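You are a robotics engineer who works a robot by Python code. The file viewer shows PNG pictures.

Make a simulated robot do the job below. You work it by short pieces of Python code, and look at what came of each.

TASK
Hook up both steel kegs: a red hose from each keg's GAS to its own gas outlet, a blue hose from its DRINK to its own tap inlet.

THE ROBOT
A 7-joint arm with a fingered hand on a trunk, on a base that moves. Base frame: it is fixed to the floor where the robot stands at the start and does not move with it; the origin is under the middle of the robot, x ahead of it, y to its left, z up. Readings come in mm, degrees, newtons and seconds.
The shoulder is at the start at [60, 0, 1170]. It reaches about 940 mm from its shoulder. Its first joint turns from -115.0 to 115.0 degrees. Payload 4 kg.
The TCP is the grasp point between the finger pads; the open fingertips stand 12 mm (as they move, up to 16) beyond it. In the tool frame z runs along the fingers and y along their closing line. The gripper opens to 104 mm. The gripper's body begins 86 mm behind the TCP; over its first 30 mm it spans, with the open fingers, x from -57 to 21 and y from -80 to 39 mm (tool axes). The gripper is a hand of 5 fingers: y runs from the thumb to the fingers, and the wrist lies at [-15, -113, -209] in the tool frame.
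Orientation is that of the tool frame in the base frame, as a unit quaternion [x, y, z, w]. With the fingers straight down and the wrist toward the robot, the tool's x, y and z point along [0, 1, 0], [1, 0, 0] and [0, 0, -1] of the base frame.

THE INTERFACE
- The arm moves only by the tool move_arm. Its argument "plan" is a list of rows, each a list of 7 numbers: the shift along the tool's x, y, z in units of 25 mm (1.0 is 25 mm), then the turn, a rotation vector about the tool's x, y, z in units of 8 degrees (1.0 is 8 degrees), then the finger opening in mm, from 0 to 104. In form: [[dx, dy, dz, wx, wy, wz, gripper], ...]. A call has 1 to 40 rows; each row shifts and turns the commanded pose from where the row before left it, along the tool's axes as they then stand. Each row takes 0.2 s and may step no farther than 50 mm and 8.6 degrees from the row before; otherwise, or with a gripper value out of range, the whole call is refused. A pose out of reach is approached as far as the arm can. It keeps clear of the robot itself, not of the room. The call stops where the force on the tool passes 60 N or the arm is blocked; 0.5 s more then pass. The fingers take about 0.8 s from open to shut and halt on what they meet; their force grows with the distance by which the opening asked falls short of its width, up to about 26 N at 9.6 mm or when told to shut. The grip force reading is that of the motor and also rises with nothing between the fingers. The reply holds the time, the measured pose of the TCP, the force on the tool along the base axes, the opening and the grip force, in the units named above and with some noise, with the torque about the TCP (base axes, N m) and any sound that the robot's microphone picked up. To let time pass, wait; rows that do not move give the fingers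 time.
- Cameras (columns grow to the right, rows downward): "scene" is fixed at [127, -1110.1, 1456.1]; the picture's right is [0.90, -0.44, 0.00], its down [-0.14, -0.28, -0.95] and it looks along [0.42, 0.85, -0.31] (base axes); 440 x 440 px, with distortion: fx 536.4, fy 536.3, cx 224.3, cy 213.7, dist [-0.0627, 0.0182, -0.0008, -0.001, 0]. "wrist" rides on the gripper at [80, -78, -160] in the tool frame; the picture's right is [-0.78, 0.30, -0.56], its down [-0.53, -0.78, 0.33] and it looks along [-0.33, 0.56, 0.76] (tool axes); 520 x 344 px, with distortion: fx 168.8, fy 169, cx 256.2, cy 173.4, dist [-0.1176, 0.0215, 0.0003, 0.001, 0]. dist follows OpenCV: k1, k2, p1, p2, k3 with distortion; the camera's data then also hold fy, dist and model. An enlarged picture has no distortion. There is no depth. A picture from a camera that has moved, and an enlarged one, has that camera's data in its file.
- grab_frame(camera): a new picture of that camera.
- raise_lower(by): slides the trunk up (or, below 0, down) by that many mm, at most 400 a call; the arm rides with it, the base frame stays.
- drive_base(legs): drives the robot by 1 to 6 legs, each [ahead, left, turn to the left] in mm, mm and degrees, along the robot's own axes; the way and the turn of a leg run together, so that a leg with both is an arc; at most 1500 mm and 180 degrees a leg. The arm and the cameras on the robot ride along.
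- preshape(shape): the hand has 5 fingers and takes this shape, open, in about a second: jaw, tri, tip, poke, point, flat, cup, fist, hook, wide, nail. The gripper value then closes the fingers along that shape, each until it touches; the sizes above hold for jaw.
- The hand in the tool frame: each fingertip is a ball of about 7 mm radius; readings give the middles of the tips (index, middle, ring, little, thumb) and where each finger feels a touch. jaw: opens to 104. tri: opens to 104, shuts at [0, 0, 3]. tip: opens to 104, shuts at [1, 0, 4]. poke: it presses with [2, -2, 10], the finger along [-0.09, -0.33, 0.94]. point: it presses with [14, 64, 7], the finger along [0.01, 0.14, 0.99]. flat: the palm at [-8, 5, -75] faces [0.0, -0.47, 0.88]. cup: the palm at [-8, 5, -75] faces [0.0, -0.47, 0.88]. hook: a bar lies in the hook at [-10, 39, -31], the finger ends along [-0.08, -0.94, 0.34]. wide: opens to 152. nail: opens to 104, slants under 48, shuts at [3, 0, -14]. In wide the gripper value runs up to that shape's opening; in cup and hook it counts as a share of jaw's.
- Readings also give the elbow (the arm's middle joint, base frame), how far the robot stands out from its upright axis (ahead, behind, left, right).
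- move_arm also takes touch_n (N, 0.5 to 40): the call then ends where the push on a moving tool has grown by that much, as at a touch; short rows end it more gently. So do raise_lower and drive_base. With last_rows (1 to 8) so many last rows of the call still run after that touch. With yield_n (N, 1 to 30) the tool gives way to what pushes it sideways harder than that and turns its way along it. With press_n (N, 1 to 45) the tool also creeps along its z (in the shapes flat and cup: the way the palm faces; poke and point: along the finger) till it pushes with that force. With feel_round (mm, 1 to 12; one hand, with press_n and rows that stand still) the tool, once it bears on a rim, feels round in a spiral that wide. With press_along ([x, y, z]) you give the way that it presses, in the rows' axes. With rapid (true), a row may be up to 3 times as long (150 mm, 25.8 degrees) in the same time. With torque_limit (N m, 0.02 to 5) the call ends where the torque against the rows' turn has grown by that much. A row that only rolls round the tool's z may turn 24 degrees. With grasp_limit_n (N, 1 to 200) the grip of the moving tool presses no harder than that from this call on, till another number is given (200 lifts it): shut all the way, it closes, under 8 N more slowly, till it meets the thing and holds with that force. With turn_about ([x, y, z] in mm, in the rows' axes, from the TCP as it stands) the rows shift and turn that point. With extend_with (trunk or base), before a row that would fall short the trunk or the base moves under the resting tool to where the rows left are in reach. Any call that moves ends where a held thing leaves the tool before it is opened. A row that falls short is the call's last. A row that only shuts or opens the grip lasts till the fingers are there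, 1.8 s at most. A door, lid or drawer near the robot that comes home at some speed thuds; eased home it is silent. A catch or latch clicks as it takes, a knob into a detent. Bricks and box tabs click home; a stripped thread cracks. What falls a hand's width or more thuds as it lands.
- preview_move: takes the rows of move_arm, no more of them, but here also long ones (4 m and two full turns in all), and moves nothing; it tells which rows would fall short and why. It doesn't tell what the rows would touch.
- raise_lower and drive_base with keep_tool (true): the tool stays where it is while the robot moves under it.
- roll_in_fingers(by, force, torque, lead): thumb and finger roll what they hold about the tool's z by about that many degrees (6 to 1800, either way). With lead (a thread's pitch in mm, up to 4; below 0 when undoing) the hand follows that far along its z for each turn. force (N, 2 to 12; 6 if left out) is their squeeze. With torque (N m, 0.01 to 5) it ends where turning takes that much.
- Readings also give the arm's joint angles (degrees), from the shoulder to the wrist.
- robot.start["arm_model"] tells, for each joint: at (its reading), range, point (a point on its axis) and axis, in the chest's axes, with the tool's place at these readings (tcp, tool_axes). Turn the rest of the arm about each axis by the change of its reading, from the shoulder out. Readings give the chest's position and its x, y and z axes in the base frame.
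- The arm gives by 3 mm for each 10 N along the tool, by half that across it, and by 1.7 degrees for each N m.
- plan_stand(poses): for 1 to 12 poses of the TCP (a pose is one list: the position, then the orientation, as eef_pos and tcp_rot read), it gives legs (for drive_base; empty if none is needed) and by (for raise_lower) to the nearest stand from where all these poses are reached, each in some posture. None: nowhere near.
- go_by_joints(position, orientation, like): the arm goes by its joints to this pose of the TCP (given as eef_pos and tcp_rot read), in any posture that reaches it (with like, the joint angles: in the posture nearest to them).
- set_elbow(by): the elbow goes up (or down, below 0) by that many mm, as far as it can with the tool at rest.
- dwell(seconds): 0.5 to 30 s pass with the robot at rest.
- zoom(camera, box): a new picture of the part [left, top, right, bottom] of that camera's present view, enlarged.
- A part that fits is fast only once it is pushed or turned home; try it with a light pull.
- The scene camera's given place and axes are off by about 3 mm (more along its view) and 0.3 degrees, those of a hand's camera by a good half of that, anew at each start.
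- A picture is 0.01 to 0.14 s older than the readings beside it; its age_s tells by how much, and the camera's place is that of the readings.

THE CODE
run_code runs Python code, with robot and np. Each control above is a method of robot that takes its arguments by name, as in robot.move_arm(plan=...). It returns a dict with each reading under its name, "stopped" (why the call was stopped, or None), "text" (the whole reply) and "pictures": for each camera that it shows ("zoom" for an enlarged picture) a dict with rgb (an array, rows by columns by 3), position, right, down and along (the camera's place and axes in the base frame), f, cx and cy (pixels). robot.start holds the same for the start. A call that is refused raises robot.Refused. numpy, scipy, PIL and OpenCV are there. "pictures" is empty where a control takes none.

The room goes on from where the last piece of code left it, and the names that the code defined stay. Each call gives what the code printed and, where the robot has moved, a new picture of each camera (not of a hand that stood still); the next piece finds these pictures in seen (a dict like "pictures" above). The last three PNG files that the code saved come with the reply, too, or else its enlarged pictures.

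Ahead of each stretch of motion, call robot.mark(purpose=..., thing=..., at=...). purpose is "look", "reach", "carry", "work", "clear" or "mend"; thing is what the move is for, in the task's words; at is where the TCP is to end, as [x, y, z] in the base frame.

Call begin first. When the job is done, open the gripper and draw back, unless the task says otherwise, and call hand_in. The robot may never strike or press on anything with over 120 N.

Request:
begin()

```text
The code runs in /workdir/runs/start0.
clock: 0.0
eef_pos: [349.6, -294.0, 1300.4]
tcp_rot: [0.707, 0.707, 0.0, 0.0]
force: [-0.8, 0.0, -0.1]
torque: [-0.01, 0.01, 0.0]
gripper_width: 103.6
gripper_force: 0.0
shape: jaw
fingertips: [[5.7, 57.8, 2.8], [-10.9, 58.8, 4.1], [-28.3, 59.1, 0.0], [-43.0, 57.5, -19.5], [0.1, -58.3, 2.7]]
joint angles: [50.5, 0.9, -10.0, 90.8, 33.7, 71.4, -66.7]
elbow: [62.7, -0.9, 1520.7]
trunk travel left (down, up): [-750.0, 240.0]
robot x, y, heading: [-0.3, 1.7, -0.0]
stands out: [426.0, 276.0, 276.0, 360.0]
chest position: [1.3, -0.7, 1170.9]
chest axes: [[1.0, 0.0, -0.0005], [0.0, 1.0, 0.0001], [0.0005, -0.0001, 1.0]]
at 0 s; pictures: scene, wrist
```

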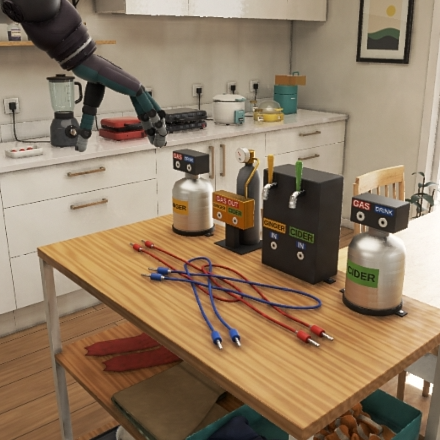

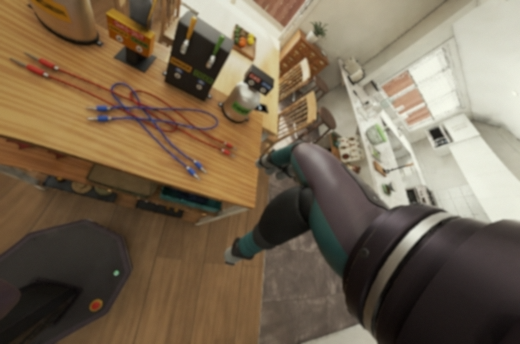

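```python
from PIL import Image
import json
print({k:v for k,v in robot.start.items() if k not in ('pictures','text')})
for c,p in robot.start['pictures'].items():
    print(c,{k:v for k,v in p.items() if k!='rgb'})
def zz(cam,box,name):
    r=robot.zoom(camera=cam,box=box)
    p=r['pictures']['zoom']
    Image.fromarray(p['rgb']).save(name)
    return p
z1=zz('scene',[120,200,340,420],'z1.png')
z2=zz('scene',[160,135,310,285],'z2.png')
z3=zz('scene',[250,150,420,320],'z3.png')
print({k:v for k,v in z1.items() if k!='rgb'}, z1['rgb'].shape)
```

```text
{'stopped': None, 'clock': 0.0, 'eef_pos': [349.6, -294.0, 1300.4], 'tcp_rot': [0.707, 0.707, 0.0, 0.0], 'force': [-0.8, 0.0, -0.1], 'torque': [-0.01, 0.01, 0.0], 'gripper_width': 103.6, 'gripper_force': 0.0, 'shape': 'jaw', 'fingertips': [[5.7, 57.8, 2.8], [-10.9, 58.8, 4.1], [-28.3, 59.1, 0.0], [-43.0, 57.5, -19.5], [0.1, -58.3, 2.7]], 'joint angles': [50.5, 0.9, -10.0, 90.8, 33.7, 71.4, -66.7], 'elbow': [62.7, -0.9, 1520.7], 'trunk travel left (down, up)': [-750.0, 240.0], 'robot x, y, heading': [-0.3, 1.7, -0.0], 'stands out': [426.0, 276.0, 276.0, 360.0], 'chest position': [1.3, -0.7, 1170.9], 'chest axes': [[1.0, 0.0, -0.0005], [0.0, 1.0, 0.0001], [0.0005, -0.0001, 1.0]], 'arm_model': {'at': [50.52, 0.91, -10.02, 90.82, 33.73, 71.36, -66.71], 'range': [[-112.0, 112.0], [-18.0, 155.0], [-147.0, 147.0], [2.0, 152.0], [-164.0, 164.0], [-115.0, 115.0], [-172.0, 172.0]], 'point': [[59.5, 0.1, -99.9], [59.4, 0.1, 0.1], [60.4, -1.2, 105.1], [62.8, -4.2, 350.1], [117.8, -101.7, 346.8], [234.8, -308.8, 339.8], [277.0, -308.8, 283.9]], 'axis': [[0.0005, -0.0001, -1.0], [0.7719, 0.6358, 0.0003], [0.0096, -0.0121, 0.9999], [0.8707, 0.4918, -0.0024], [0.4916, -0.8703, -0.0295], [0.7333, 0.3954, 0.5531], [0.6022, -0.0001, -0.7984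]], 'slides': [False, False, False, False, False, False, False], 'tcp': [348.4, -293.8, 130.6], 'tool_axes': [[0.0001, 1.0, -0.0001], [1.0, -0.0001, 0.0005], [0.0005, -0.0001, -1.0]]}}
scene {'position': array([  127. , -1110.1,  1456.1]), 'right': array([ 0.8965, -0.4431,  0.    ]), 'down': array([-0.1366, -0.2764, -0.9513]), 'along': array([ 0.4215,  0.8528, -0.3084]), 'f': 536.4, 'cx': 224.3, 'cy': 213.7, 'fy': 536.3, 'dist': array([-0.0627,  0.0182, -0.0008, -0.001 ,  0.    ]), 'model': 'radial', 'age_s': 0.023}
wrist {'position': array([ 271. , -214.3, 1461. ]), 'right': array([ 0.2966, -0.7765,  0.556 ]), 'down': array([-0.7773, -0.5345, -0.3317]), 'along': array([ 0.5547, -0.3338, -0.7621]), 'f': 168.8, 'cx': 256.2, 'cy': 173.4, 'fy': 169.0, 'dist': array([-0.1176,  0.0215,  0.0003,  0.001 ,  0.    ]), 'model': 'radial', 'age_s': 0.051}
{'position': array([  127. , -1110.1,  1456.1]), 'right': array([ 0.8965, -0.4431,  0.    ]), 'down': array([-0.1366, -0.2764, -0.9513]), 'along': array([ 0.4215,  0.8528, -0.3084]), 'f': 1058.9, 'cx': 208.2, 'cy': 27.0, 'age_s': 0.023} (440, 440, 3)
at 0 s; pictures: z1.png, z2.png, z3.png
```

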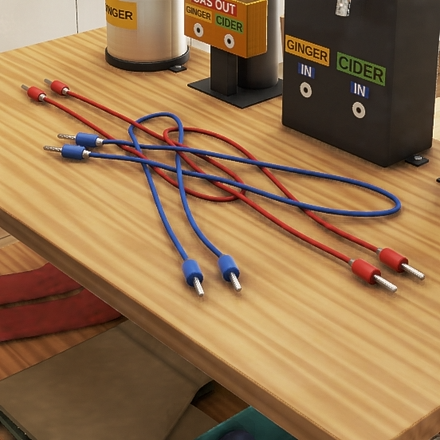

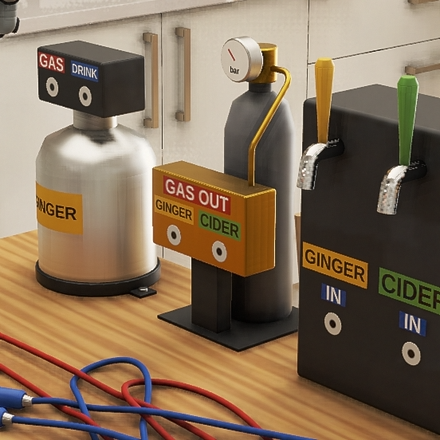

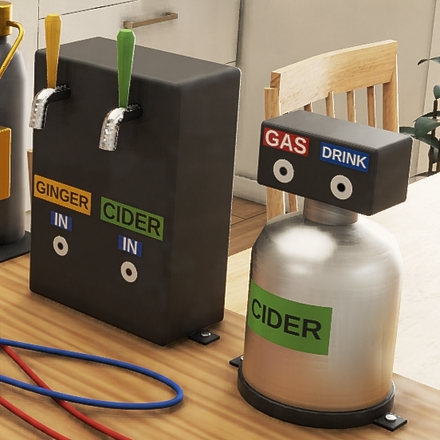

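```python
def up(p,name,s=2):
    im=Image.fromarray(p['rgb']); im=im.resize((im.width*s,im.height*s),Image.LANCZOS); im.save(name)
def zz(cam,box,name=None,s=2):
    r=robot.zoom(camera=cam,box=box)
    p=r['pictures']['zoom']
    if name: up(p,name,s)
    return p
a=zz('scene',[125,225,245,345],'a.png')
b=zz('scene',[205,250,345,390],'b.png')
w=zz('wrist',[0,0,300,200],'w.png')
print({k:v for k,v in w.items() if k!='rgb'}, w['rgb'].shape)
```

```text
{'position': array([ 271. , -214.3, 1461. ]), 'right': array([ 0.2966, -0.7765,  0.556 ]), 'down': array([-0.7773, -0.5345, -0.3317]), 'along': array([ 0.5547, -0.3338, -0.7621]), 'f': 247.5, 'cx': 446.8, 'cy': 300.0, 'age_s': 0.051} (347, 520, 3)
at 0 s; pictures: a.png, b.png, w.png
```

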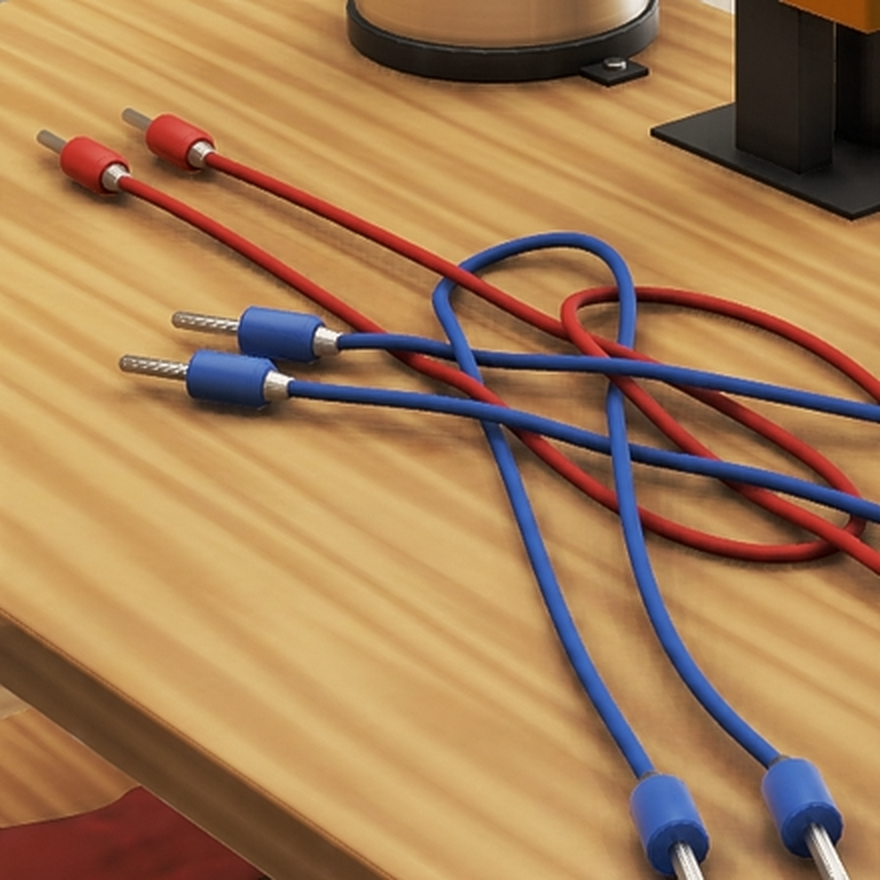

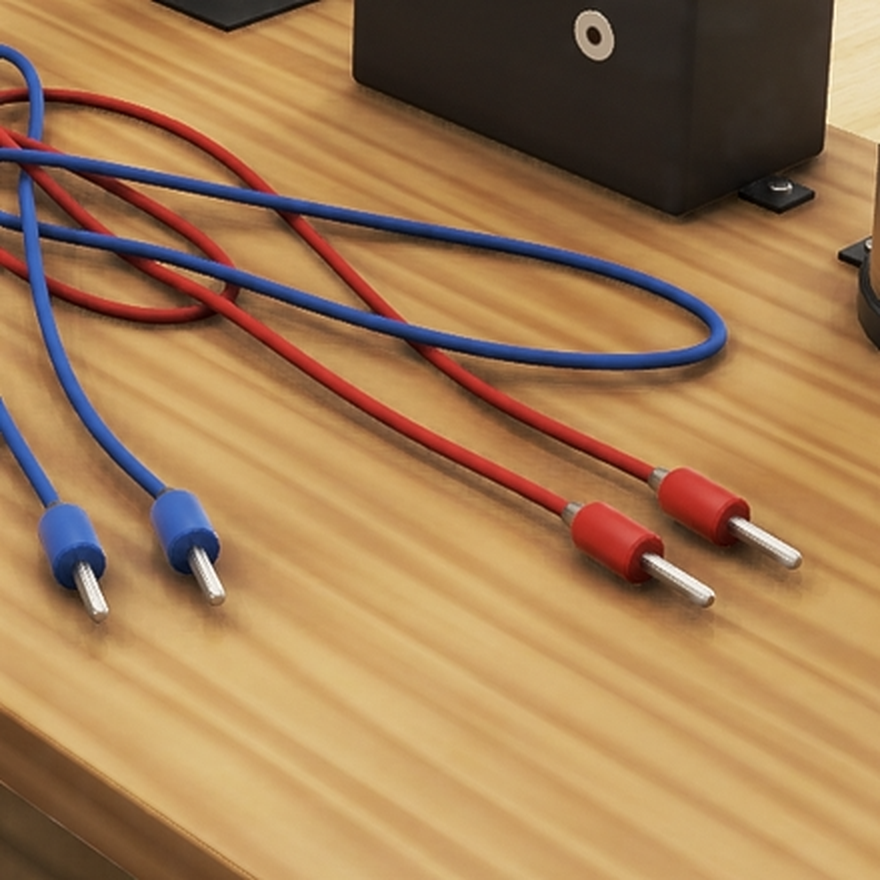

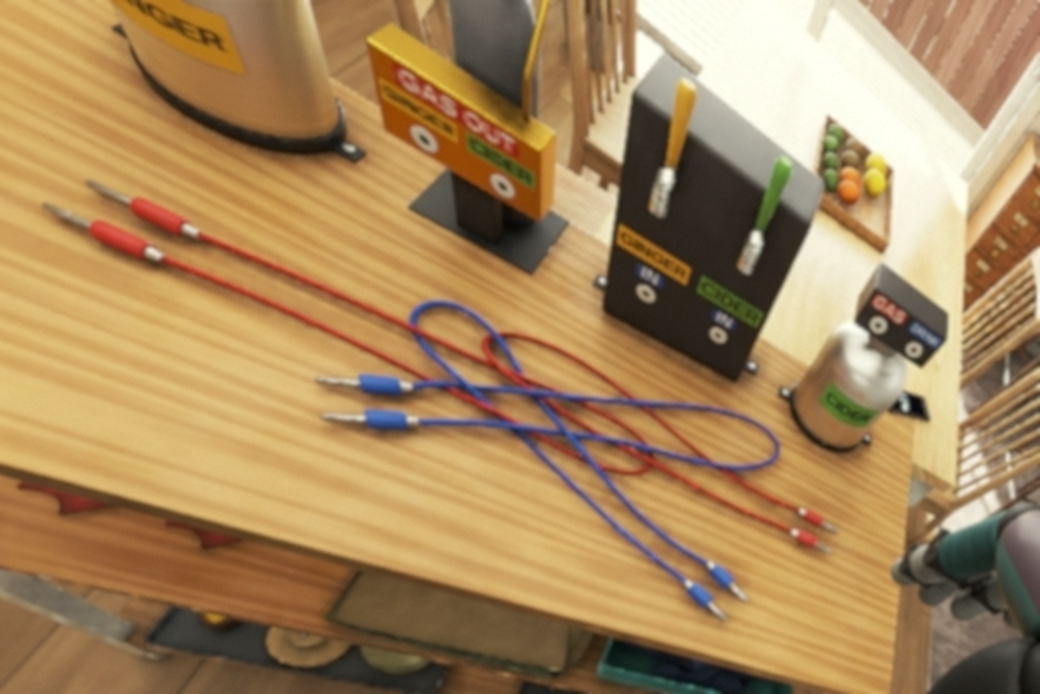

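```python
import cv2
from scipy.spatial.transform import Rotation as Rot
np.set_printoptions(precision=1,suppress=True,linewidth=160)
def ray(p,u,v,s=1):
    u=(u+0.5)/s-0.5; v=(v+0.5)/s-0.5
    fy=p.get('fy',p['f'])
    if 'dist' in p and p['dist'] is not None:
        K=np.array([[p['f'],0,p['cx']],[0,fy,p['cy']],[0,0,1.]])
        x,y=cv2.undistortPointsIter(np.array([[[u,v]]],float),K,np.array(p['dist'],float),None,None,(3,100,1e-9))[0,0]
    else:
        x=(u-p['cx'])/p['f']; y=(v-p['cy'])/fy
    d=x*np.array(p['right'])+y*np.array(p['down'])+np.array(p['along'])
    return np.array(p['position'],float),d/np.linalg.norm(d)
def tri(*rays):
    A=np.zeros((3,3));b=np.zeros(3)
    for o,d in rays:
        M=np.eye(3)-np.outer(d,d);A+=M;b+=M@o
    X=np.linalg.solve(A,b)
    return X,[round(float(np.linalg.norm(np.cross(X-o,d))),1) for o,d in rays]
def onz(r,z):
    o,d=r;return o+d*(z-o[2])/d[2]
def proj(p,X,s=1):
    X=np.array(X,float)-p['position']
    c=np.array([X@p['right'],X@p['down'],X@p['along']])
    x,y=c[0]/c[2],c[1]/c[2]
    if 'dist' in p and p['dist'] is not None:
        k1,k2,p1,p2,k3=p['dist'];r2=x*x+y*y;k=1+k1*r2+k2*r2*r2+k3*r2**3
        x,y=x*k+2*p1*x*y+p2*(r2+2*x*x),y*k+p1*(r2+2*y*y)+2*p2*x*y
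    u=p['f']*x+p['cx'];v=p.get('fy',p['f'])*y+p['cy']
    return np.array([(u+.5)*s-.5,(v+.5)*s-.5])
pts={'gasG':(ray(z2,174,235),ray(w,424,139,2)),
'gasC':(ray(z2,219,252),ray(w,502,186,2)),
'inG':(ray(z2,332,323),ray(w,646,292,2)),
'inC':(ray(z2,411,353),ray(w,718,335,2)),
'CkG':(ray(z3,283,171),ray(w,878,325,2)),
'CkD':(ray(z3,341,187),ray(w,913,349,2)),
'R1a':(ray(a,88,163,2),ray(w,118,238,2)),
'R1b':(ray(a,175,141,2),ray(w,157,215,2)),
'BAa':(ray(a,228,378,2),ray(w,386,420,2)),
'BAb':(ray(a,279,333,2),ray(w,380,384,2)),
'BBa':(ray(b,72,545,2),ray(w,700,596,2)),
'BBb':(ray(b,186,530,2),ray(w,722,576,2)),
'R2a':(ray(b,617,542,2),ray(w,806,539,2)),
'R2b':(ray(b,704,506,2),ray(w,812,518,2)),
'R1a_tip':(ray(a,41,135,2),ray(w,44,206,2)),
'BAa_tip':(ray(a,121,363,2),ray(w,322,417,2)),
'tapcorner':(ray(b,675,214,2),ray(w,735,380,2)),
'platecorner':(ray(a,853,218,2),ray(w,532,271,2)),
'platecorner2':(ray(a,651,132,2),ray(w,410,207,2)),
}
for k,v in pts.items(): print(k,*tri(*v))
```

```text
gasG [779.1 244.  963.3] [1.3, 1.3]
gasC [796.8 179.6 962. ] [1.4, 1.4]
inG [837.4  32.3 932.2] [1.2, 1.2]
inC [861.6 -58.8 930.9] [2.4, 2.4]
CkG [ 906.1 -221.7 1077.5] [2.9, 2.9]
CkD [ 922.4 -276.7 1076.7] [3.2, 3.2]
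R1a [547.4 322.  875.8] [0.8, 0.8]
R1b [586.4 330.1 875.6] [0.3, 0.3]
BAa [529.6 104.6 873.8] [0.0, 0.0]
BAb [559.2 132.8 874.1] [0.1, 0.1]
BBa [ 542.2 -229.4  870.2] [1.7, 1.7]
BBb [ 580.7 -238.   870.4] [1.4, 1.4]
R2a [ 705.6 -308.   869.5] [2.3, 2.3]
R2b [ 745.6 -300.9  868.4] [2.9, 2.9]
R1a_tip [538.6 359.8 876.1] [0.1, 0.1]
BAa_tip [500.2 135.1 873.2] [0.2, 0.2]
tapcorner [878.8 -98.5 864.2] [1.1, 1.1]
platecorner [808.5 156.6 865. ] [0.1, 0.1]
platecorner2 [772.8 269.2 868.6] [0.1, 0.1]
at 0 s; pictures: none, as the robot has not moved
```

```python
c1=zz('scene',[175,250,248,323],'c1.png')
c2=zz('scene',[250,150,330,230],'c2.png')
c3=zz('scene',[155,140,228,213],'c3.png')
```

```text
at 0 s; pictures: c1.png, c2.png, c3.png
```

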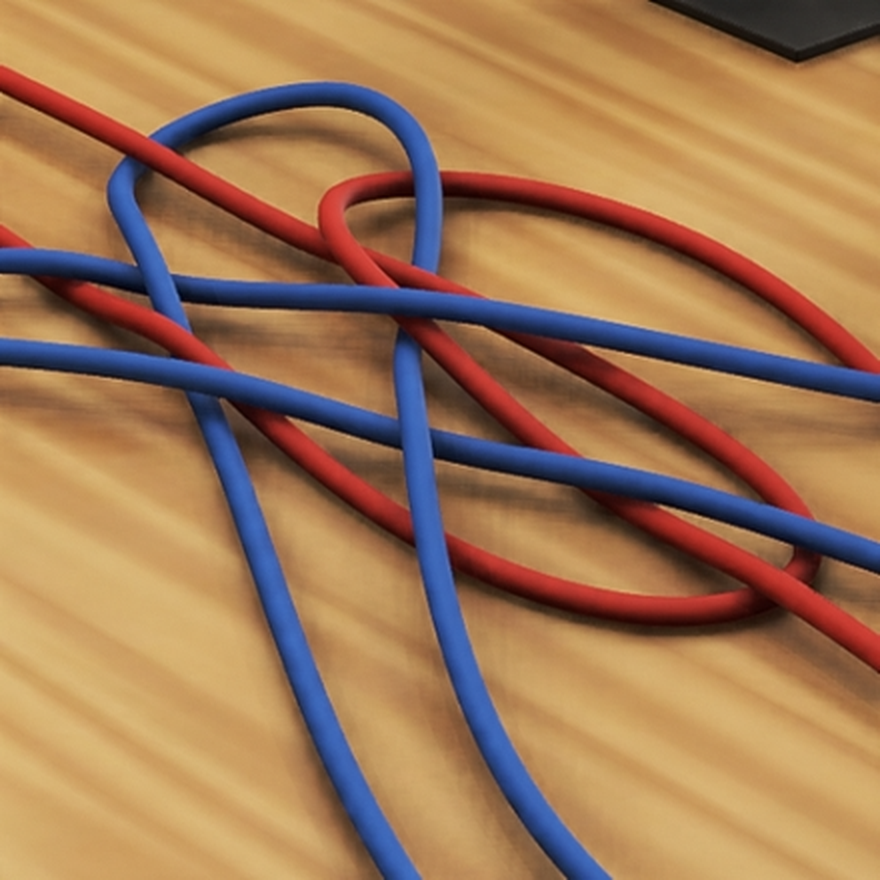

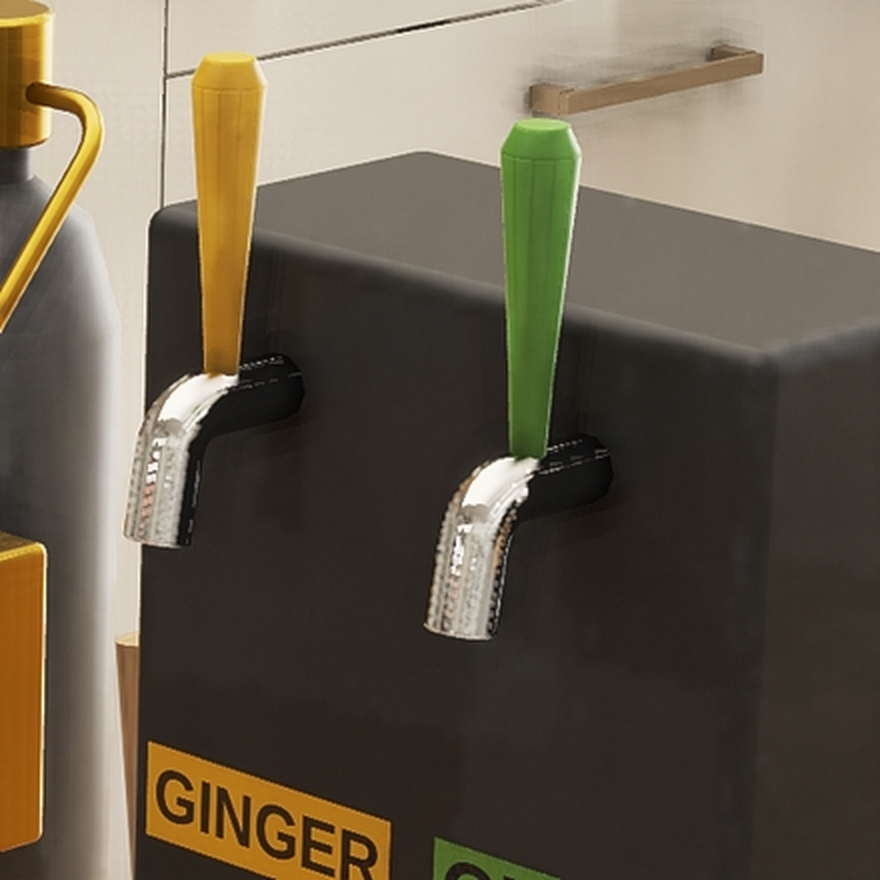

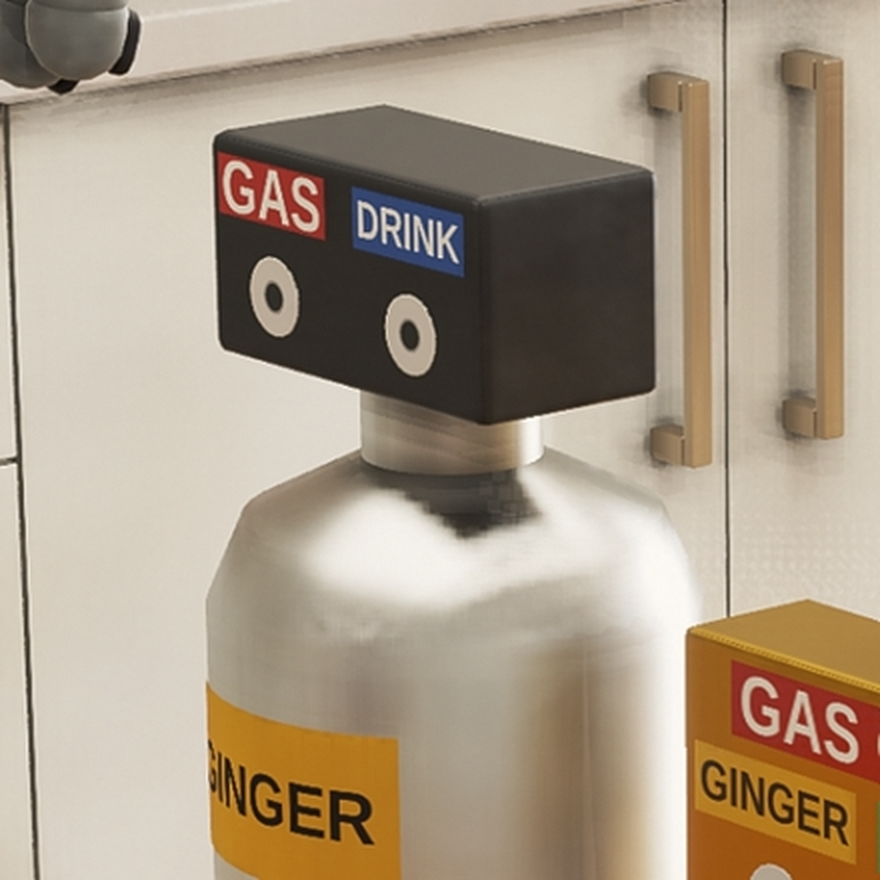

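```python
th=np.radians(15); D=np.array([np.cos(th),np.sin(th),0]); L=np.array([-np.sin(th),np.cos(th),0]); U=np.array([0,0,1.])
def T(X): X=np.array(X,float); return np.array([X@D,X@L,X[2]])
for k,v in pts.items(): print(k,T(tri(*v)[0]))
for k,v in {'spoutG':(ray(c2,158,540,2),ray(w,657,213,2)),'spoutC':(ray(c2,458,632,2),ray(w,746,271,2)),'hG':(ray(c2,229,58,2),ray(w,687,84,2)),'hC':(ray(c2,543,125,2),ray(w,785,162,2))}.items():
    X,e=tri(*v);print(k,T(X),e)
for z in (1075,1079): print('Gk',z,T(onz(ray(c3,274,297,2),z)),T(onz(ray(c3,410,335,2),z)))
H={'R1':[(a,120,182),(a,250,253),(a,390,342),(a,460,380),(a,560,460),(a,650,525),(a,760,553),(a,840,540),(a,857,505),(a,780,440),(a,640,365),(a,560,330),(a,455,272),(a,330,210),(a,207,157)],
'R2':[(b,565,512),(b,400,422),(b,230,310),(a,720,468),(a,600,365),(a,568,320),(a,590,297),(a,660,295),(a,780,328),(b,300,225),(b,420,345),(b,530,420),(b,652,475)],
'BA':[(a,290,387),(a,480,410),(a,700,465),(b,400,330),(b,560,360),(b,690,356),(b,720,335),(b,660,285),(b,500,245),(b,280,203),(a,620,368),(a,480,358),(a,340,342)],
'BB':[(a,645,775),(a,555,610),(a,490,420),(a,440,300),(a,480,258),(a,560,240),(a,615,260),(a,628,310),(a,617,420),(a,635,550),(a,680,670),(a,775,762)]}
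import matplotlib; matplotlib.use('Agg'); import matplotlib.pyplot as plt
plt.figure(figsize=(11,7))
for k,v in H.items():
    P=np.array([T(onz(ray(p,u,vv,2),870)) for p,u,vv in v]); print(k,np.linalg.norm(np.diff(P,axis=0),axis=1).sum())
    plt.plot(-P[:,1],P[:,0],'r' if k[0]=='R' else 'b')
for k,v in pts.items():
    X=T(tri(*v)[0]); plt.plot(-X[1],X[0],'k.'); plt.text(-X[1],X[0],k)
sc=robot.start['pictures']['scene']
C=np.array([T(onz(ray(sc,*q),865)) for q in [(172,214),(37,248),(303,429),(439,338)]]); print(C); plt.plot(-C[:,1],C[:,0],'g')
plt.plot(0,0,'ko');plt.axis('equal');plt.grid();plt.savefig('map.png')
```

```text
gasG [815.7  34.  963.3]
gasC [816.1 -32.8 962. ]
inG [ 817.2 -185.6  932.2]
inC [ 817.  -279.8  930.9]
CkG [ 817.8 -448.7 1077.5]
CkD [ 819.3 -506.  1076.7]
R1a [612.1 169.4 875.8]
R1b [651.9 167.1 875.6]
BAa [538.7 -36.  873.8]
BAb [574.5 -16.4 874.1]
BBa [ 464.3 -361.9  870.2]
BBb [ 499.3 -380.2  870.4]
R2a [ 601.8 -480.2  869.5]
R2b [ 642.3 -483.6  868.4]
R1a_tip [613.4 208.1 876.1]
BAa_tip [518.1   1.  873.2]
tapcorner [ 823.4 -322.6  864.2]
platecorner [821.5 -58.  865. ]
platecorner2 [816.2  60.  868.6]
spoutG [ 775.4 -187.1 1068.2] [2.9, 2.9]
spoutC [ 773.1 -282.7 1069. ] [2.4, 2.4]
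hG [ 796.4 -186.1 1178.8] [2.9, 2.9]
hC [ 797.1 -280.1 1178.1] [3.3, 3.3]
Gk 1075 [ 836.5  261.5 1075. ] [ 836.4  202.1 1075. ]
Gk 1079 [ 826.   247.1 1079. ] [ 825.9  188.4 1079. ]
Traceback (most recent call last):
  File "code5", line 12, in <module>
    import matplotlib; matplotlib.use('Agg'); import matplotlib.pyplot as plt
    ^^^^^^^^^^^^^^^^^
ModuleNotFoundError: No module named 'matplotlib'
at 0 s; pictures: none, as the robot has not moved
```

```python
def B(t): return t[0]*D+t[1]*L+t[2]*U
H={'R1':[(a,120,182),(a,250,253),(a,390,342),(a,460,380),(a,560,460),(a,650,525),(a,760,553),(a,840,540),(a,857,505),(a,780,440),(a,640,365),(a,560,330),(a,455,272),(a,330,210),(a,207,157)],
'R2':[(b,565,512),(b,400,422),(b,230,310),(a,720,468),(a,600,365),(a,568,320),(a,590,297),(a,660,295),(a,780,328),(b,300,225),(b,420,345),(b,530,420),(b,652,475)],
'BA':[(a,290,387),(a,480,410),(a,700,465),(b,400,330),(b,560,360),(b,690,356),(b,720,335),(b,660,285),(b,500,245),(b,280,203),(a,620,368),(a,480,358),(a,340,342)],
'BB':[(a,645,775),(a,555,610),(a,490,420),(a,440,300),(a,480,258),(a,560,240),(a,615,260),(a,628,310),(a,617,420),(a,635,550),(a,680,670),(a,775,762)]}
for k,v in H.items():
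    P=np.array([T(onz(ray(p,u,vv,2),870)) for p,u,vv in v]); print(k,np.linalg.norm(np.diff(P,axis=0),axis=1).sum())
sc=robot.start['pictures']['scene']
C=np.array([T(onz(ray(sc,*q),865)) for q in [(172,214),(37,248),(303,429),(439,338)]]); print(C)
def projN(p,X):
    X=X-p['position']; x=X@p['right'];y=X@p['down'];z=X@p['along'];x=x/z;y=y/z
    if 'dist' in p:
        k1,k2,p1,p2,k3=p['dist'];r2=x*x+y*y;k=1+k1*r2+k2*r2*r2+k3*r2**3
        x,y=x*k+2*p1*x*y+p2*(r2+2*x*x),y*k+p1*(r2+2*y*y)+2*p2*x*y
    return p['f']*x+p['cx'],p.get('fy',p['f'])*y+p['cy']
def topview(name,z=870,ps=None):
    if ps is None:
        ps=[robot.zoom(camera='scene',box=bx)['pictures']['zoom'] for bx in ([20,100,440,440],[100,200,250,350],[200,240,380,420])]
    dd,ll=np.meshgrid(np.arange(900,330,-1.),np.arange(400,-700,-1.),indexing='ij')
    X=dd[...,None]*D+ll[...,None]*L+z*U
    out=np.zeros(dd.shape+(3,),np.uint8)
    for p in ps:
        u,v=projN(p,X); h,w_=p['rgb'].shape[:2]
        m=(u>=0)&(v>=0)&(u<w_-1)&(v<h-1)
        im=cv2.remap(p['rgb'],u.astype('f4'),v.astype('f4'),cv2.INTER_CUBIC); out[m]=im[m]
    for d_ in range(400,900,100): cv2.line(out,(0,900-d_),(12,900-d_),(255,255,255),1); cv2.putText(out,str(d_),(14,904-d_),0,.4,(255,255,255))
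    for l_ in range(-600,400,100): cv2.line(out,(400-l_,558),(400-l_,570),(255,255,255),1); cv2.putText(out,str(l_),(385-l_,553),0,.4,(255,255,255))
    Image.fromarray(out).save(name)
topview('top.png')
```

```text
R1 877.7174765268302
R2 839.4749852250505
BA 854.5463516958298
BB 843.5169107136304
[[ 896.2  385.1  865. ]
 [ 395.8  384.3  865. ]
 [ 393.9 -661.   865. ]
 [ 818.5 -669.7  865. ]]
at 0 s; pictures: top.png
```

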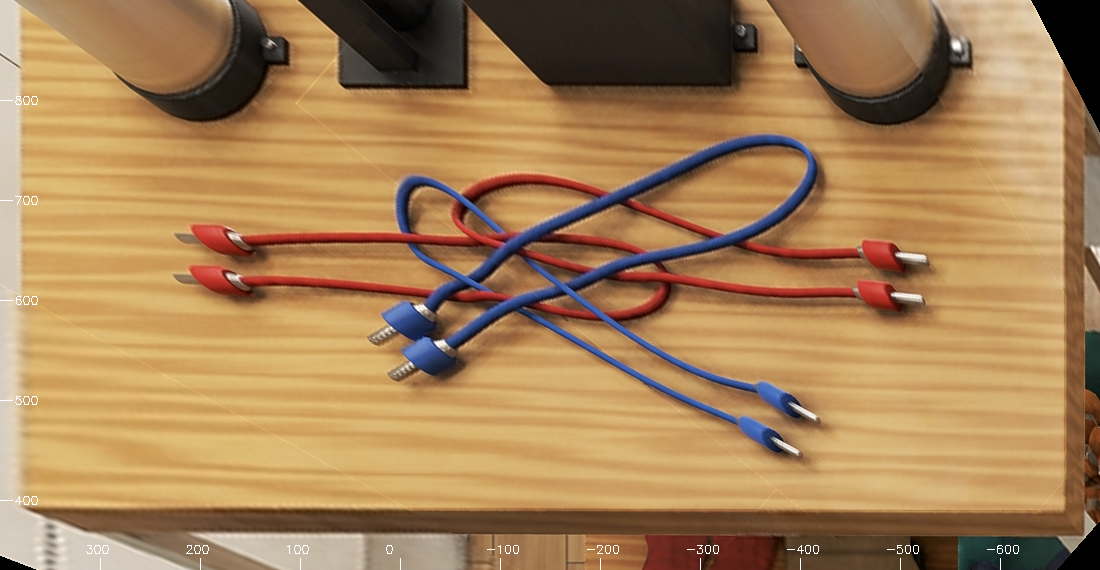

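```python
robot.mark(purpose='reach',thing='red hose plug',at=[586,330,876])
S=robot.preshape(shape='tip')
print(S['text'])
h1=zz('scene',[50,50,190,190],'h1.png')
h2=zz('wrist',[190,110,400,310],'h2.png')
```

```text
clock: 0.9
eef_pos: [349.6, -294.0, 1300.4]
tcp_rot: [0.707, 0.707, 0.0, 0.0]
force: [-0.6, -0.7, 0.6]
torque: [0.03, 0.0, -0.05]
gripper_width: 102.9
gripper_force: 0.0
shape: tip
fingertips: [[1.0, 57.8, 3.0], [-9.0, -4.0, -42.5], [-24.5, -8.0, -50.7], [-36.3, -10.4, -54.7], [0.1, -58.3, 2.7]]
joint angles: [50.5, 0.9, -10.0, 90.8, 33.7, 71.3, -66.7]
elbow: [64.5, -2.1, 1521.7]
trunk travel left (down, up): [-750.0, 240.0]
robot x, y, heading: [-0.3, 1.7, -0.0]
stands out: [417.0, 276.0, 276.0, 360.0]
chest position: [1.2, -0.7, 1170.9]
chest axes: [[1.0, 0.0, -0.0004], [0.0, 1.0, 0.0001], [0.0004, -0.0001, 1.0]]
at 1 s; pictures: scene, wrist, h1.png, h2.png
```

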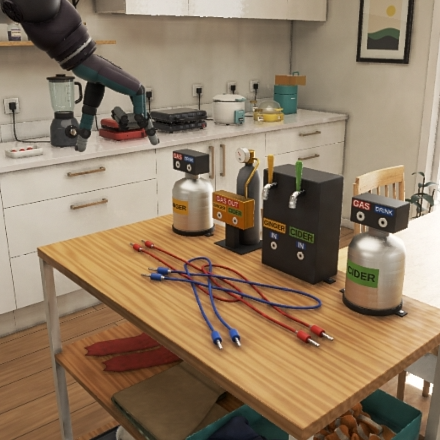

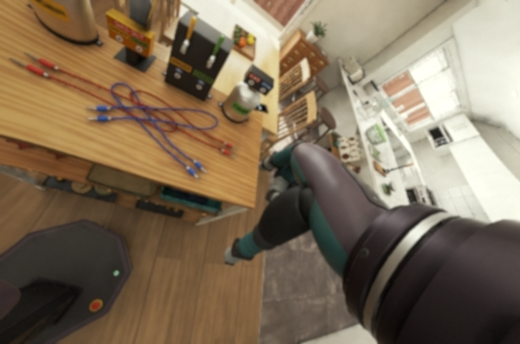

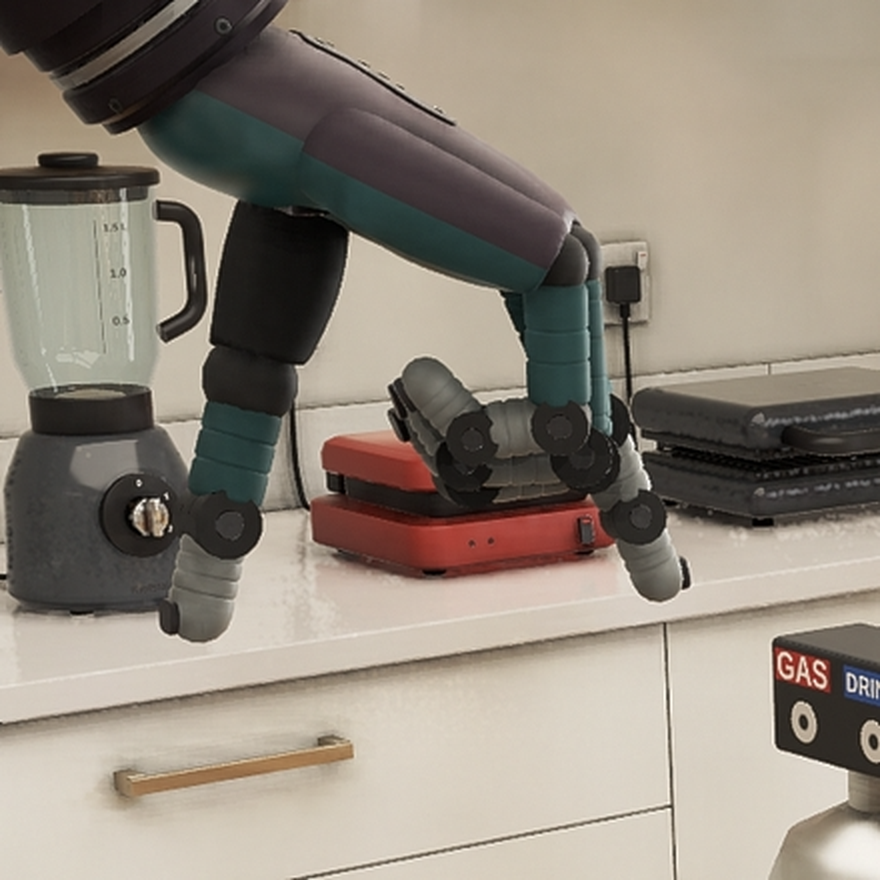

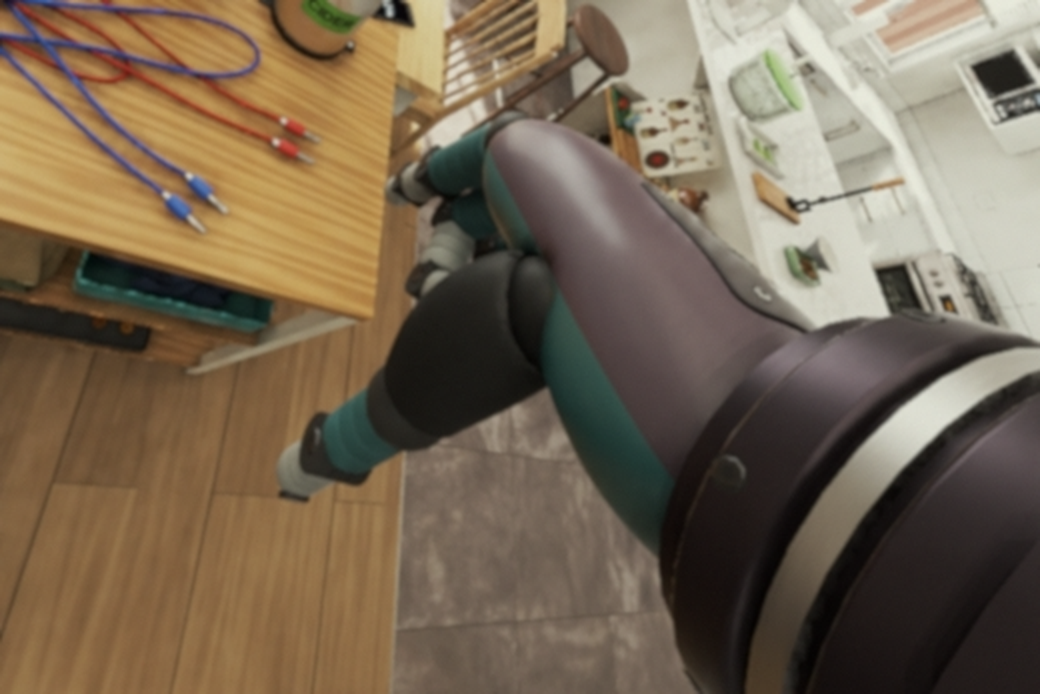

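```python
from scipy.spatial.transform import Slerp
from scipy.interpolate import CubicSpline, PchipInterpolator
from scipy.optimize import least_squares
PIN=np.array([0.5,0,3.3])   # pinch point in the tool frame
def ori(head,a=40,roll=0,pitch=0):
    "head: plug heading in the table frame; a: lean back; roll>0: hand rolls to the left; pitch>0: pin up"
    h=np.radians(head); f=np.cos(h)*D+np.sin(h)*L; l=np.cross(U,f); a=np.radians(a)
    x=np.cos(a)*f+np.sin(a)*U; z=np.sin(a)*f-np.cos(a)*U
    R=Rot.from_matrix(np.c_[x,np.cross(z,x),z])
    return Rot.from_rotvec(-l*np.radians(pitch))*Rot.from_rotvec(-f*np.radians(roll))*R
def cur(): return np.array(S['eef_pos'],float),Rot.from_quat(S['tcp_rot'])
def torows(P,Rs,G,p0,R0):
    rows=[];p,R=p0,R0
    for q,Q,g in zip(P,Rs,G):
        rows.append([*(R.inv().apply(q-p)/25),*(np.degrees((R.inv()*Q).as_rotvec())/8),float(g)]);p,R=q,Q
    return [[float(x) for x in r] for r in rows]
def path(wps,g0,vmax=38,wmax=7.5,start=None):
    "wps: (pos,Rot,grip); smooth path, eased at both ends"
    p0,R0=start or cur()
    P=np.array([p0]+[w_[0] for w_ in wps]);Rs=Rot.concatenate([R0]+[w_[1] for w_ in wps]);G=[g0]+[w_[2] for w_ in wps]
    seg=[max(np.linalg.norm(P[i+1]-P[i])/vmax,np.degrees((Rs[i].inv()*Rs[i+1]).magnitude())/wmax,1e-3) for i in range(len(wps))]
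    s=np.r_[0,np.cumsum(seg)]
    fp=PchipInterpolator(s,P);fr=Slerp(s,Rs)
    n=max(2,int(np.ceil(s[-1]+2)))
    while True:
        v=np.minimum(1,np.minimum(np.arange(1,n+1)/2.5,np.arange(n,0,-1)/3.));t=np.clip(np.cumsum(v)/v.sum()*s[-1],0,s[-1])
        rows=torows(fp(t),fr(t),np.interp(t,s,G),p0,R0);A=np.array(rows)
        if np.linalg.norm(A[:,:3],axis=1).max()*25<min(49,vmax*1.25) and np.linalg.norm(A[:,3:6],axis=1).max()*8<8.4: return rows
        n+=1
def show(S):
    p,R=cur()
    print('stop',S['stopped'],'| T',T(p),'F(T)',T(S['force']),'tq',S['torque'],'w',S['gripper_width'],'gf',S['gripper_force'],'\n  q',S['joint angles'],'elbow',T(S['elbow']),'chest z',S['chest position'][2],{k:v for k,v in S.items() if 'sound' in k or 'touch' in k})
def run(rows,**k):
    global S
    S=robot.move_arm(plan=rows,**k);show(S);return S
# arm model
AM=robot.start['arm_model']
def fk(q):
    R=Rot.identity();t=np.zeros(3);J=[]
    for i in range(7):
        p=np.array(AM['point'][i]);J.append(R.apply(p)+t)
        r=Rot.from_rotvec(np.array(AM['axis'][i])/np.linalg.norm(AM['axis'][i])*np.radians(q[i]-AM['at'][i]))
        t=t+R.apply(p-r.apply(p));R=R*r
    return R.apply(AM['tcp'])+t,R*Rot.from_matrix(np.array(AM['tool_axes']).T),np.array(J)
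def ik(p,R,q0,chest):
    lo,hi=np.array(AM['range']).T
    def f(q):
        P,Q,J=fk(q);return np.r_[P+chest-p,200*(Q*R.inv()).as_rotvec(),0.02*(q-q0),0.03*q[2]]
    r=least_squares(f,np.clip(q0,lo+.1,hi-.1),bounds=(lo,hi));return r.x,np.linalg.norm(r.fun[:6])
q=np.array(S['joint angles']);ch=B([60,10,1170])
for nm,p,R in [('R1b',[652,167,875],ori(90)),('gasG',[802,34,963],ori(0)),('R1a',[612,169,875],ori(90)),('GkG',[802,235,1082],ori(0)),('BAb',[575,-16,875],ori(120)),('GkD',[802,177,1082],ori(0)),('BAa',[539,-36,875],ori(120)),('inG',[802,-186,932],ori(0))]:
    q,e=ik(B(p),R,q,ch);print(nm,q,round(e,1))
ch=B([60,-190,1170])
for nm,p,R in [('BBa',[464,-362,875],ori(-120)),('inC',[802,-280,932],ori(0,40,25)),('CkD',[802,-506,1077],ori(0)),('R2a',[602,-480,875],ori(-90)),('gasC',[802,-33,963],ori(0)),('R2b',[642,-483,875],ori(-90,25,-10))]:
    q,e=ik(B(p),R,q,ch);print(nm,q,round(e,1))
e1=zz('scene',[125,230,165,270],'e1.png')
e2=zz('scene',[295,315,340,360],'e2.png')
```

```text
R1b [ -18.4   58.5    0.2  100.9  128.4   37.2 -105.3] 0.0
gasG [-42.7  61.1 -20.   73.  126.9 -39.8 -15.4] 0.0
R1a [ -31.1   57.6  -13.7  108.6  134.5   48.  -102.1] 0.0
GkG [-53.9  62.7 -14.6  44.8 138.5 -70.5 -29.8] 0.0
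BAb [  5.9  62.1  -4.4  89.9  69.9  62.  -93.8] 0.0
GkD [-43.3  56.1   0.9  56.2 122.4 -67.9 -23.9] 0.0
BAa [ 15.4  60.4   2.7  95.   62.8  58.  -96.1] 0.0
inG [-10.1  61.   -3.5  76.5  90.7 -30.4  -4.4] 0.0
BBa [ -3.7  66.5   2.8  77.9 162.1 -86.9  44.4] 0.0
inC [-29.   69.6  -7.1  72.   88.8 -58.2  -2.7] 0.0
CkD [  7.4  49.3   5.6  70.1 111.1 -28.8 -42.9] 0.0
R2a [ -2.8  77.2   0.1  52.3 141.  -89.   16.5] 0.0
gasC [-41.2  66.4   3.7  58.  114.6 -62.4 -12.2] 0.0
R2b [  2.3  74.    2.6  49.2 150.2 -81.9   5.3] 0.0
at 1 s; pictures: e1.png, e2.png
```

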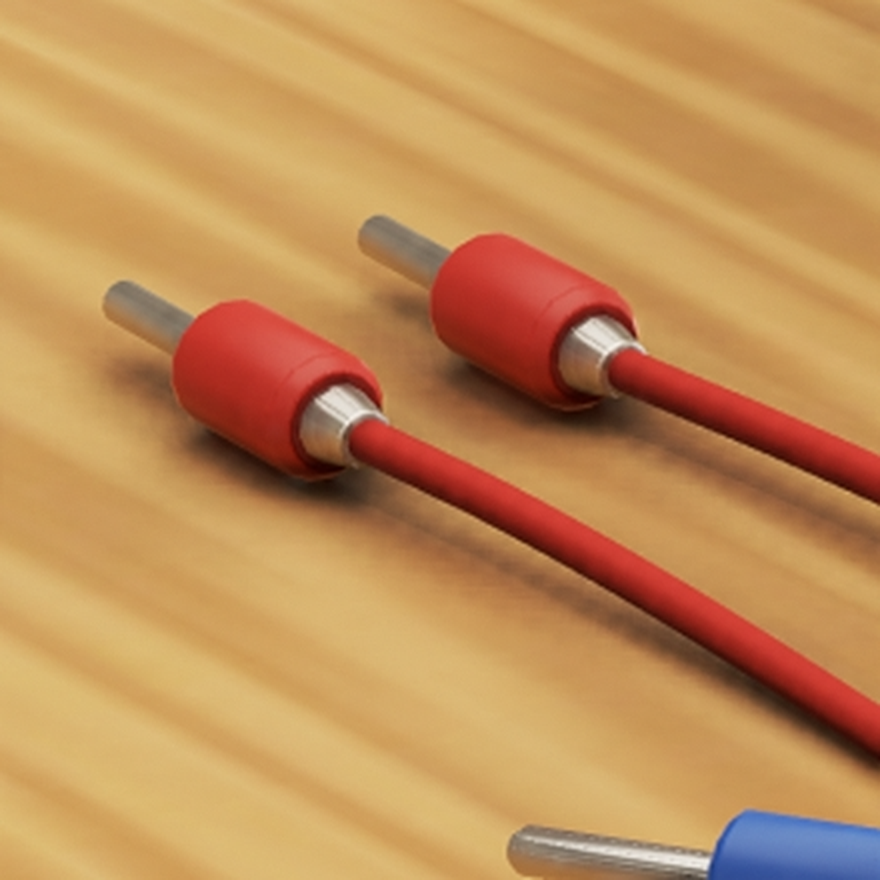

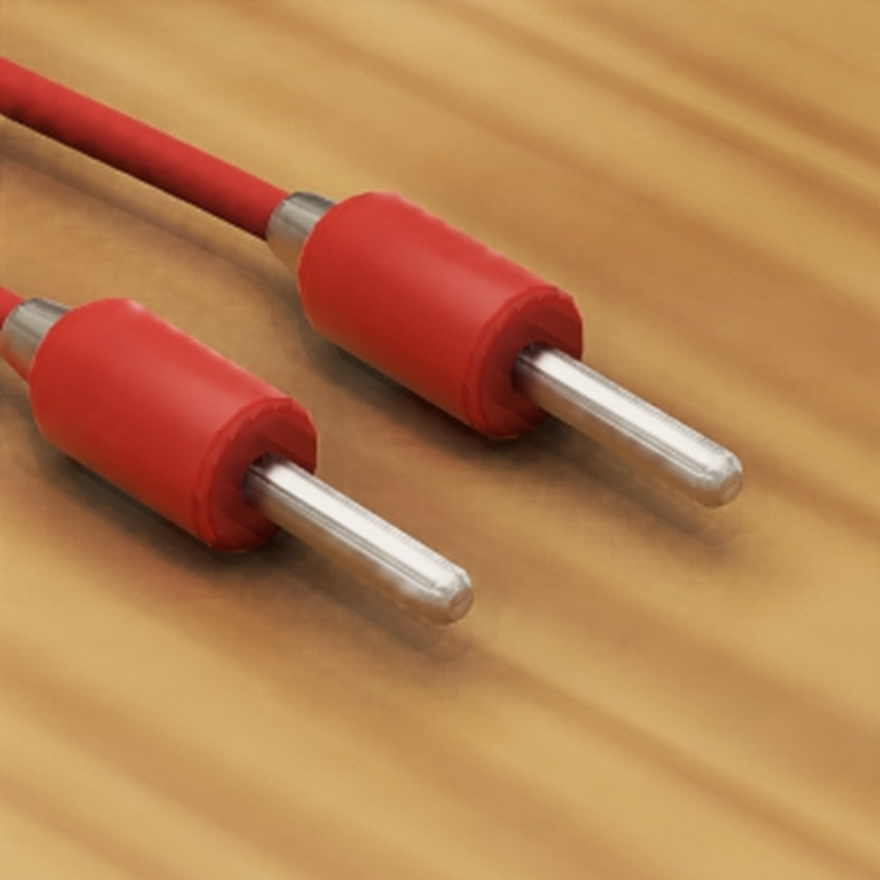

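```python
for nm,uv in {'tip':(727,484),'front':(533,363),'ferr':(278,222)}.items(): print(nm,T(onz(ray(e2,*uv,2),870)))
for nm,uv in {'tipb':(372,232),'rearb':(592,352),'ferrb':(626,371),'tipa':(117,298),'reara':(334,421),'ferra':(365,441)}.items(): print(nm,T(onz(ray(e1,*uv,2),875.5)))
def tcp(Tp,R): return B(Tp)-R.apply(PIN)
R=ori(90)
robot.mark(purpose='reach',thing='red hose plug',at=[float(x) for x in tcp([652,165,875],R)])
S=robot.drive_base(legs=[[55,25,0]]);show(S);print(S['robot x, y, heading'])
rows=path([(tcp([652,150,935],R),R,30)],103)
print(len(rows),robot.preview_move(plan=rows)['text'])
```

```text
tip [ 639.5 -527.5  870. ]
front [ 643.5 -498.1  870. ]
ferr [ 646.  -460.1  870. ]
tipb [654.  207.  875.5]
rearb [651.3 148.7 875.5]
ferrb [650.8 139.8 875.5]
tipa [613.8 208.5 875.5]
reara [611.3 150.3 875.5]
ferra [610.5 141.5 875.5]
stop None | T [ 323.7 -362.8 1300. ] F(T) [ 0.  -0.3  0.9] tq [0.0, -0.02, 0.01] w 104.2 gf 0.1 
  q [50.5, 1.0, -10.0, 90.7, 33.7, 71.4, -66.7] elbow [ 123.1  -10.1 1520.8] chest z 1169.7 {}
[53.1, 24.9, -0.0]
21 every row is in reach
fingertips at the last pose, as now bent (base frame): [[645.0, 325.0, 937.0], [596.0, 272.0, 968.0], [597.0, 255.0, 964.0], [599.0, 243.0, 962.0], [532.0, 295.0, 937.0]]
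at 2 s; pictures: scene, wrist
```

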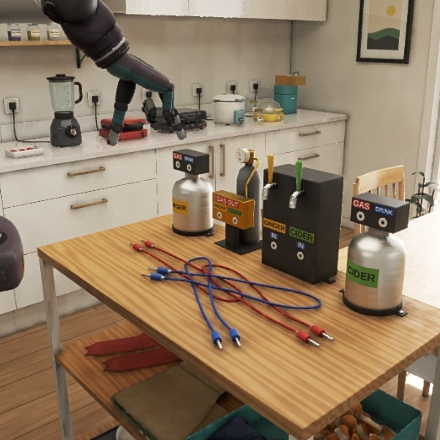

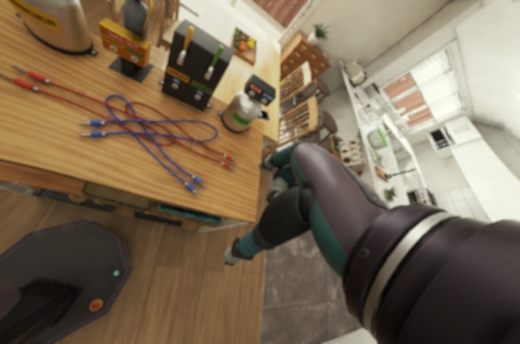

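```python
rows=path([(tcp([652,155,925],R),R,30)],103)
run(rows)
print(S['fingertips'],(cur()[1]*R.inv()).as_rotvec(degrees=True),T(cur()[0]-tcp([652,155,925],R)))
W1=S['pictures']['wrist']
up(W1,'w1.png',2)
f1=zz('wrist',[170,110,290,230],'f1.png')
f2=zz('scene',[110,190,190,270],'f2.png')
```

```text
stop None | T [651.4 151.5 927.6] F(T) [ 0.1  0.8 -0.9] tq [0.0, -0.01, -0.02] w 30.2 gf 0.0 
  q [1.5, 52.6, 22.5, 104.9, 123.6, 23.0, -113.9] elbow [ 383.8  -84.8 1384.9] chest z 1170.0 {}
[[0.2, 21.8, 4.5], [-9.2, -4.3, -46.8], [-24.7, -7.6, -54.8], [-36.6, -8.6, -62.4], [-0.1, -23.6, 2.9]] [-0.1  0.  -0.1] [-0.6 -1.   0.4]
Traceback (most recent call last):
  File "code10", line 5, in <module>
    W1=S['pictures']['wrist']
       ~~~~~~~~~~~~~^^^^^^^^^
KeyError: 'wrist'
at 8 s; pictures: scene, wrist
```

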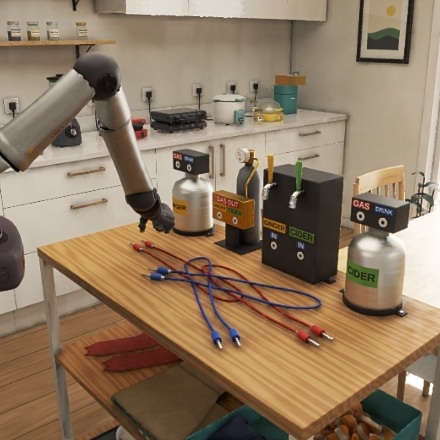

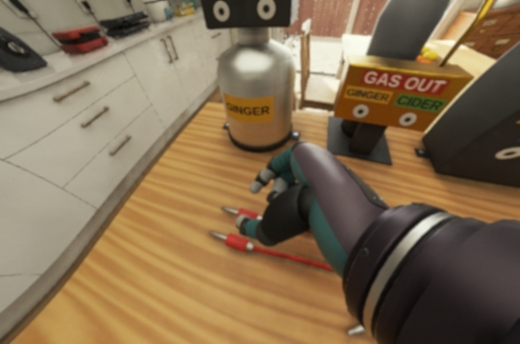

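```python
W1=seen['wrist']
f1=zz('wrist',[195,170,295,270],'f1.png')
f2=zz('scene',[115,195,190,270],'f2.png')
f3=zz('wrist',[200,0,440,140],'f3.png')
print(f1['rgb'].shape,f1['f'])
```

```text
(347, 520, 3) 554.3
at 8 s; pictures: f1.png, f2.png, f3.png
```

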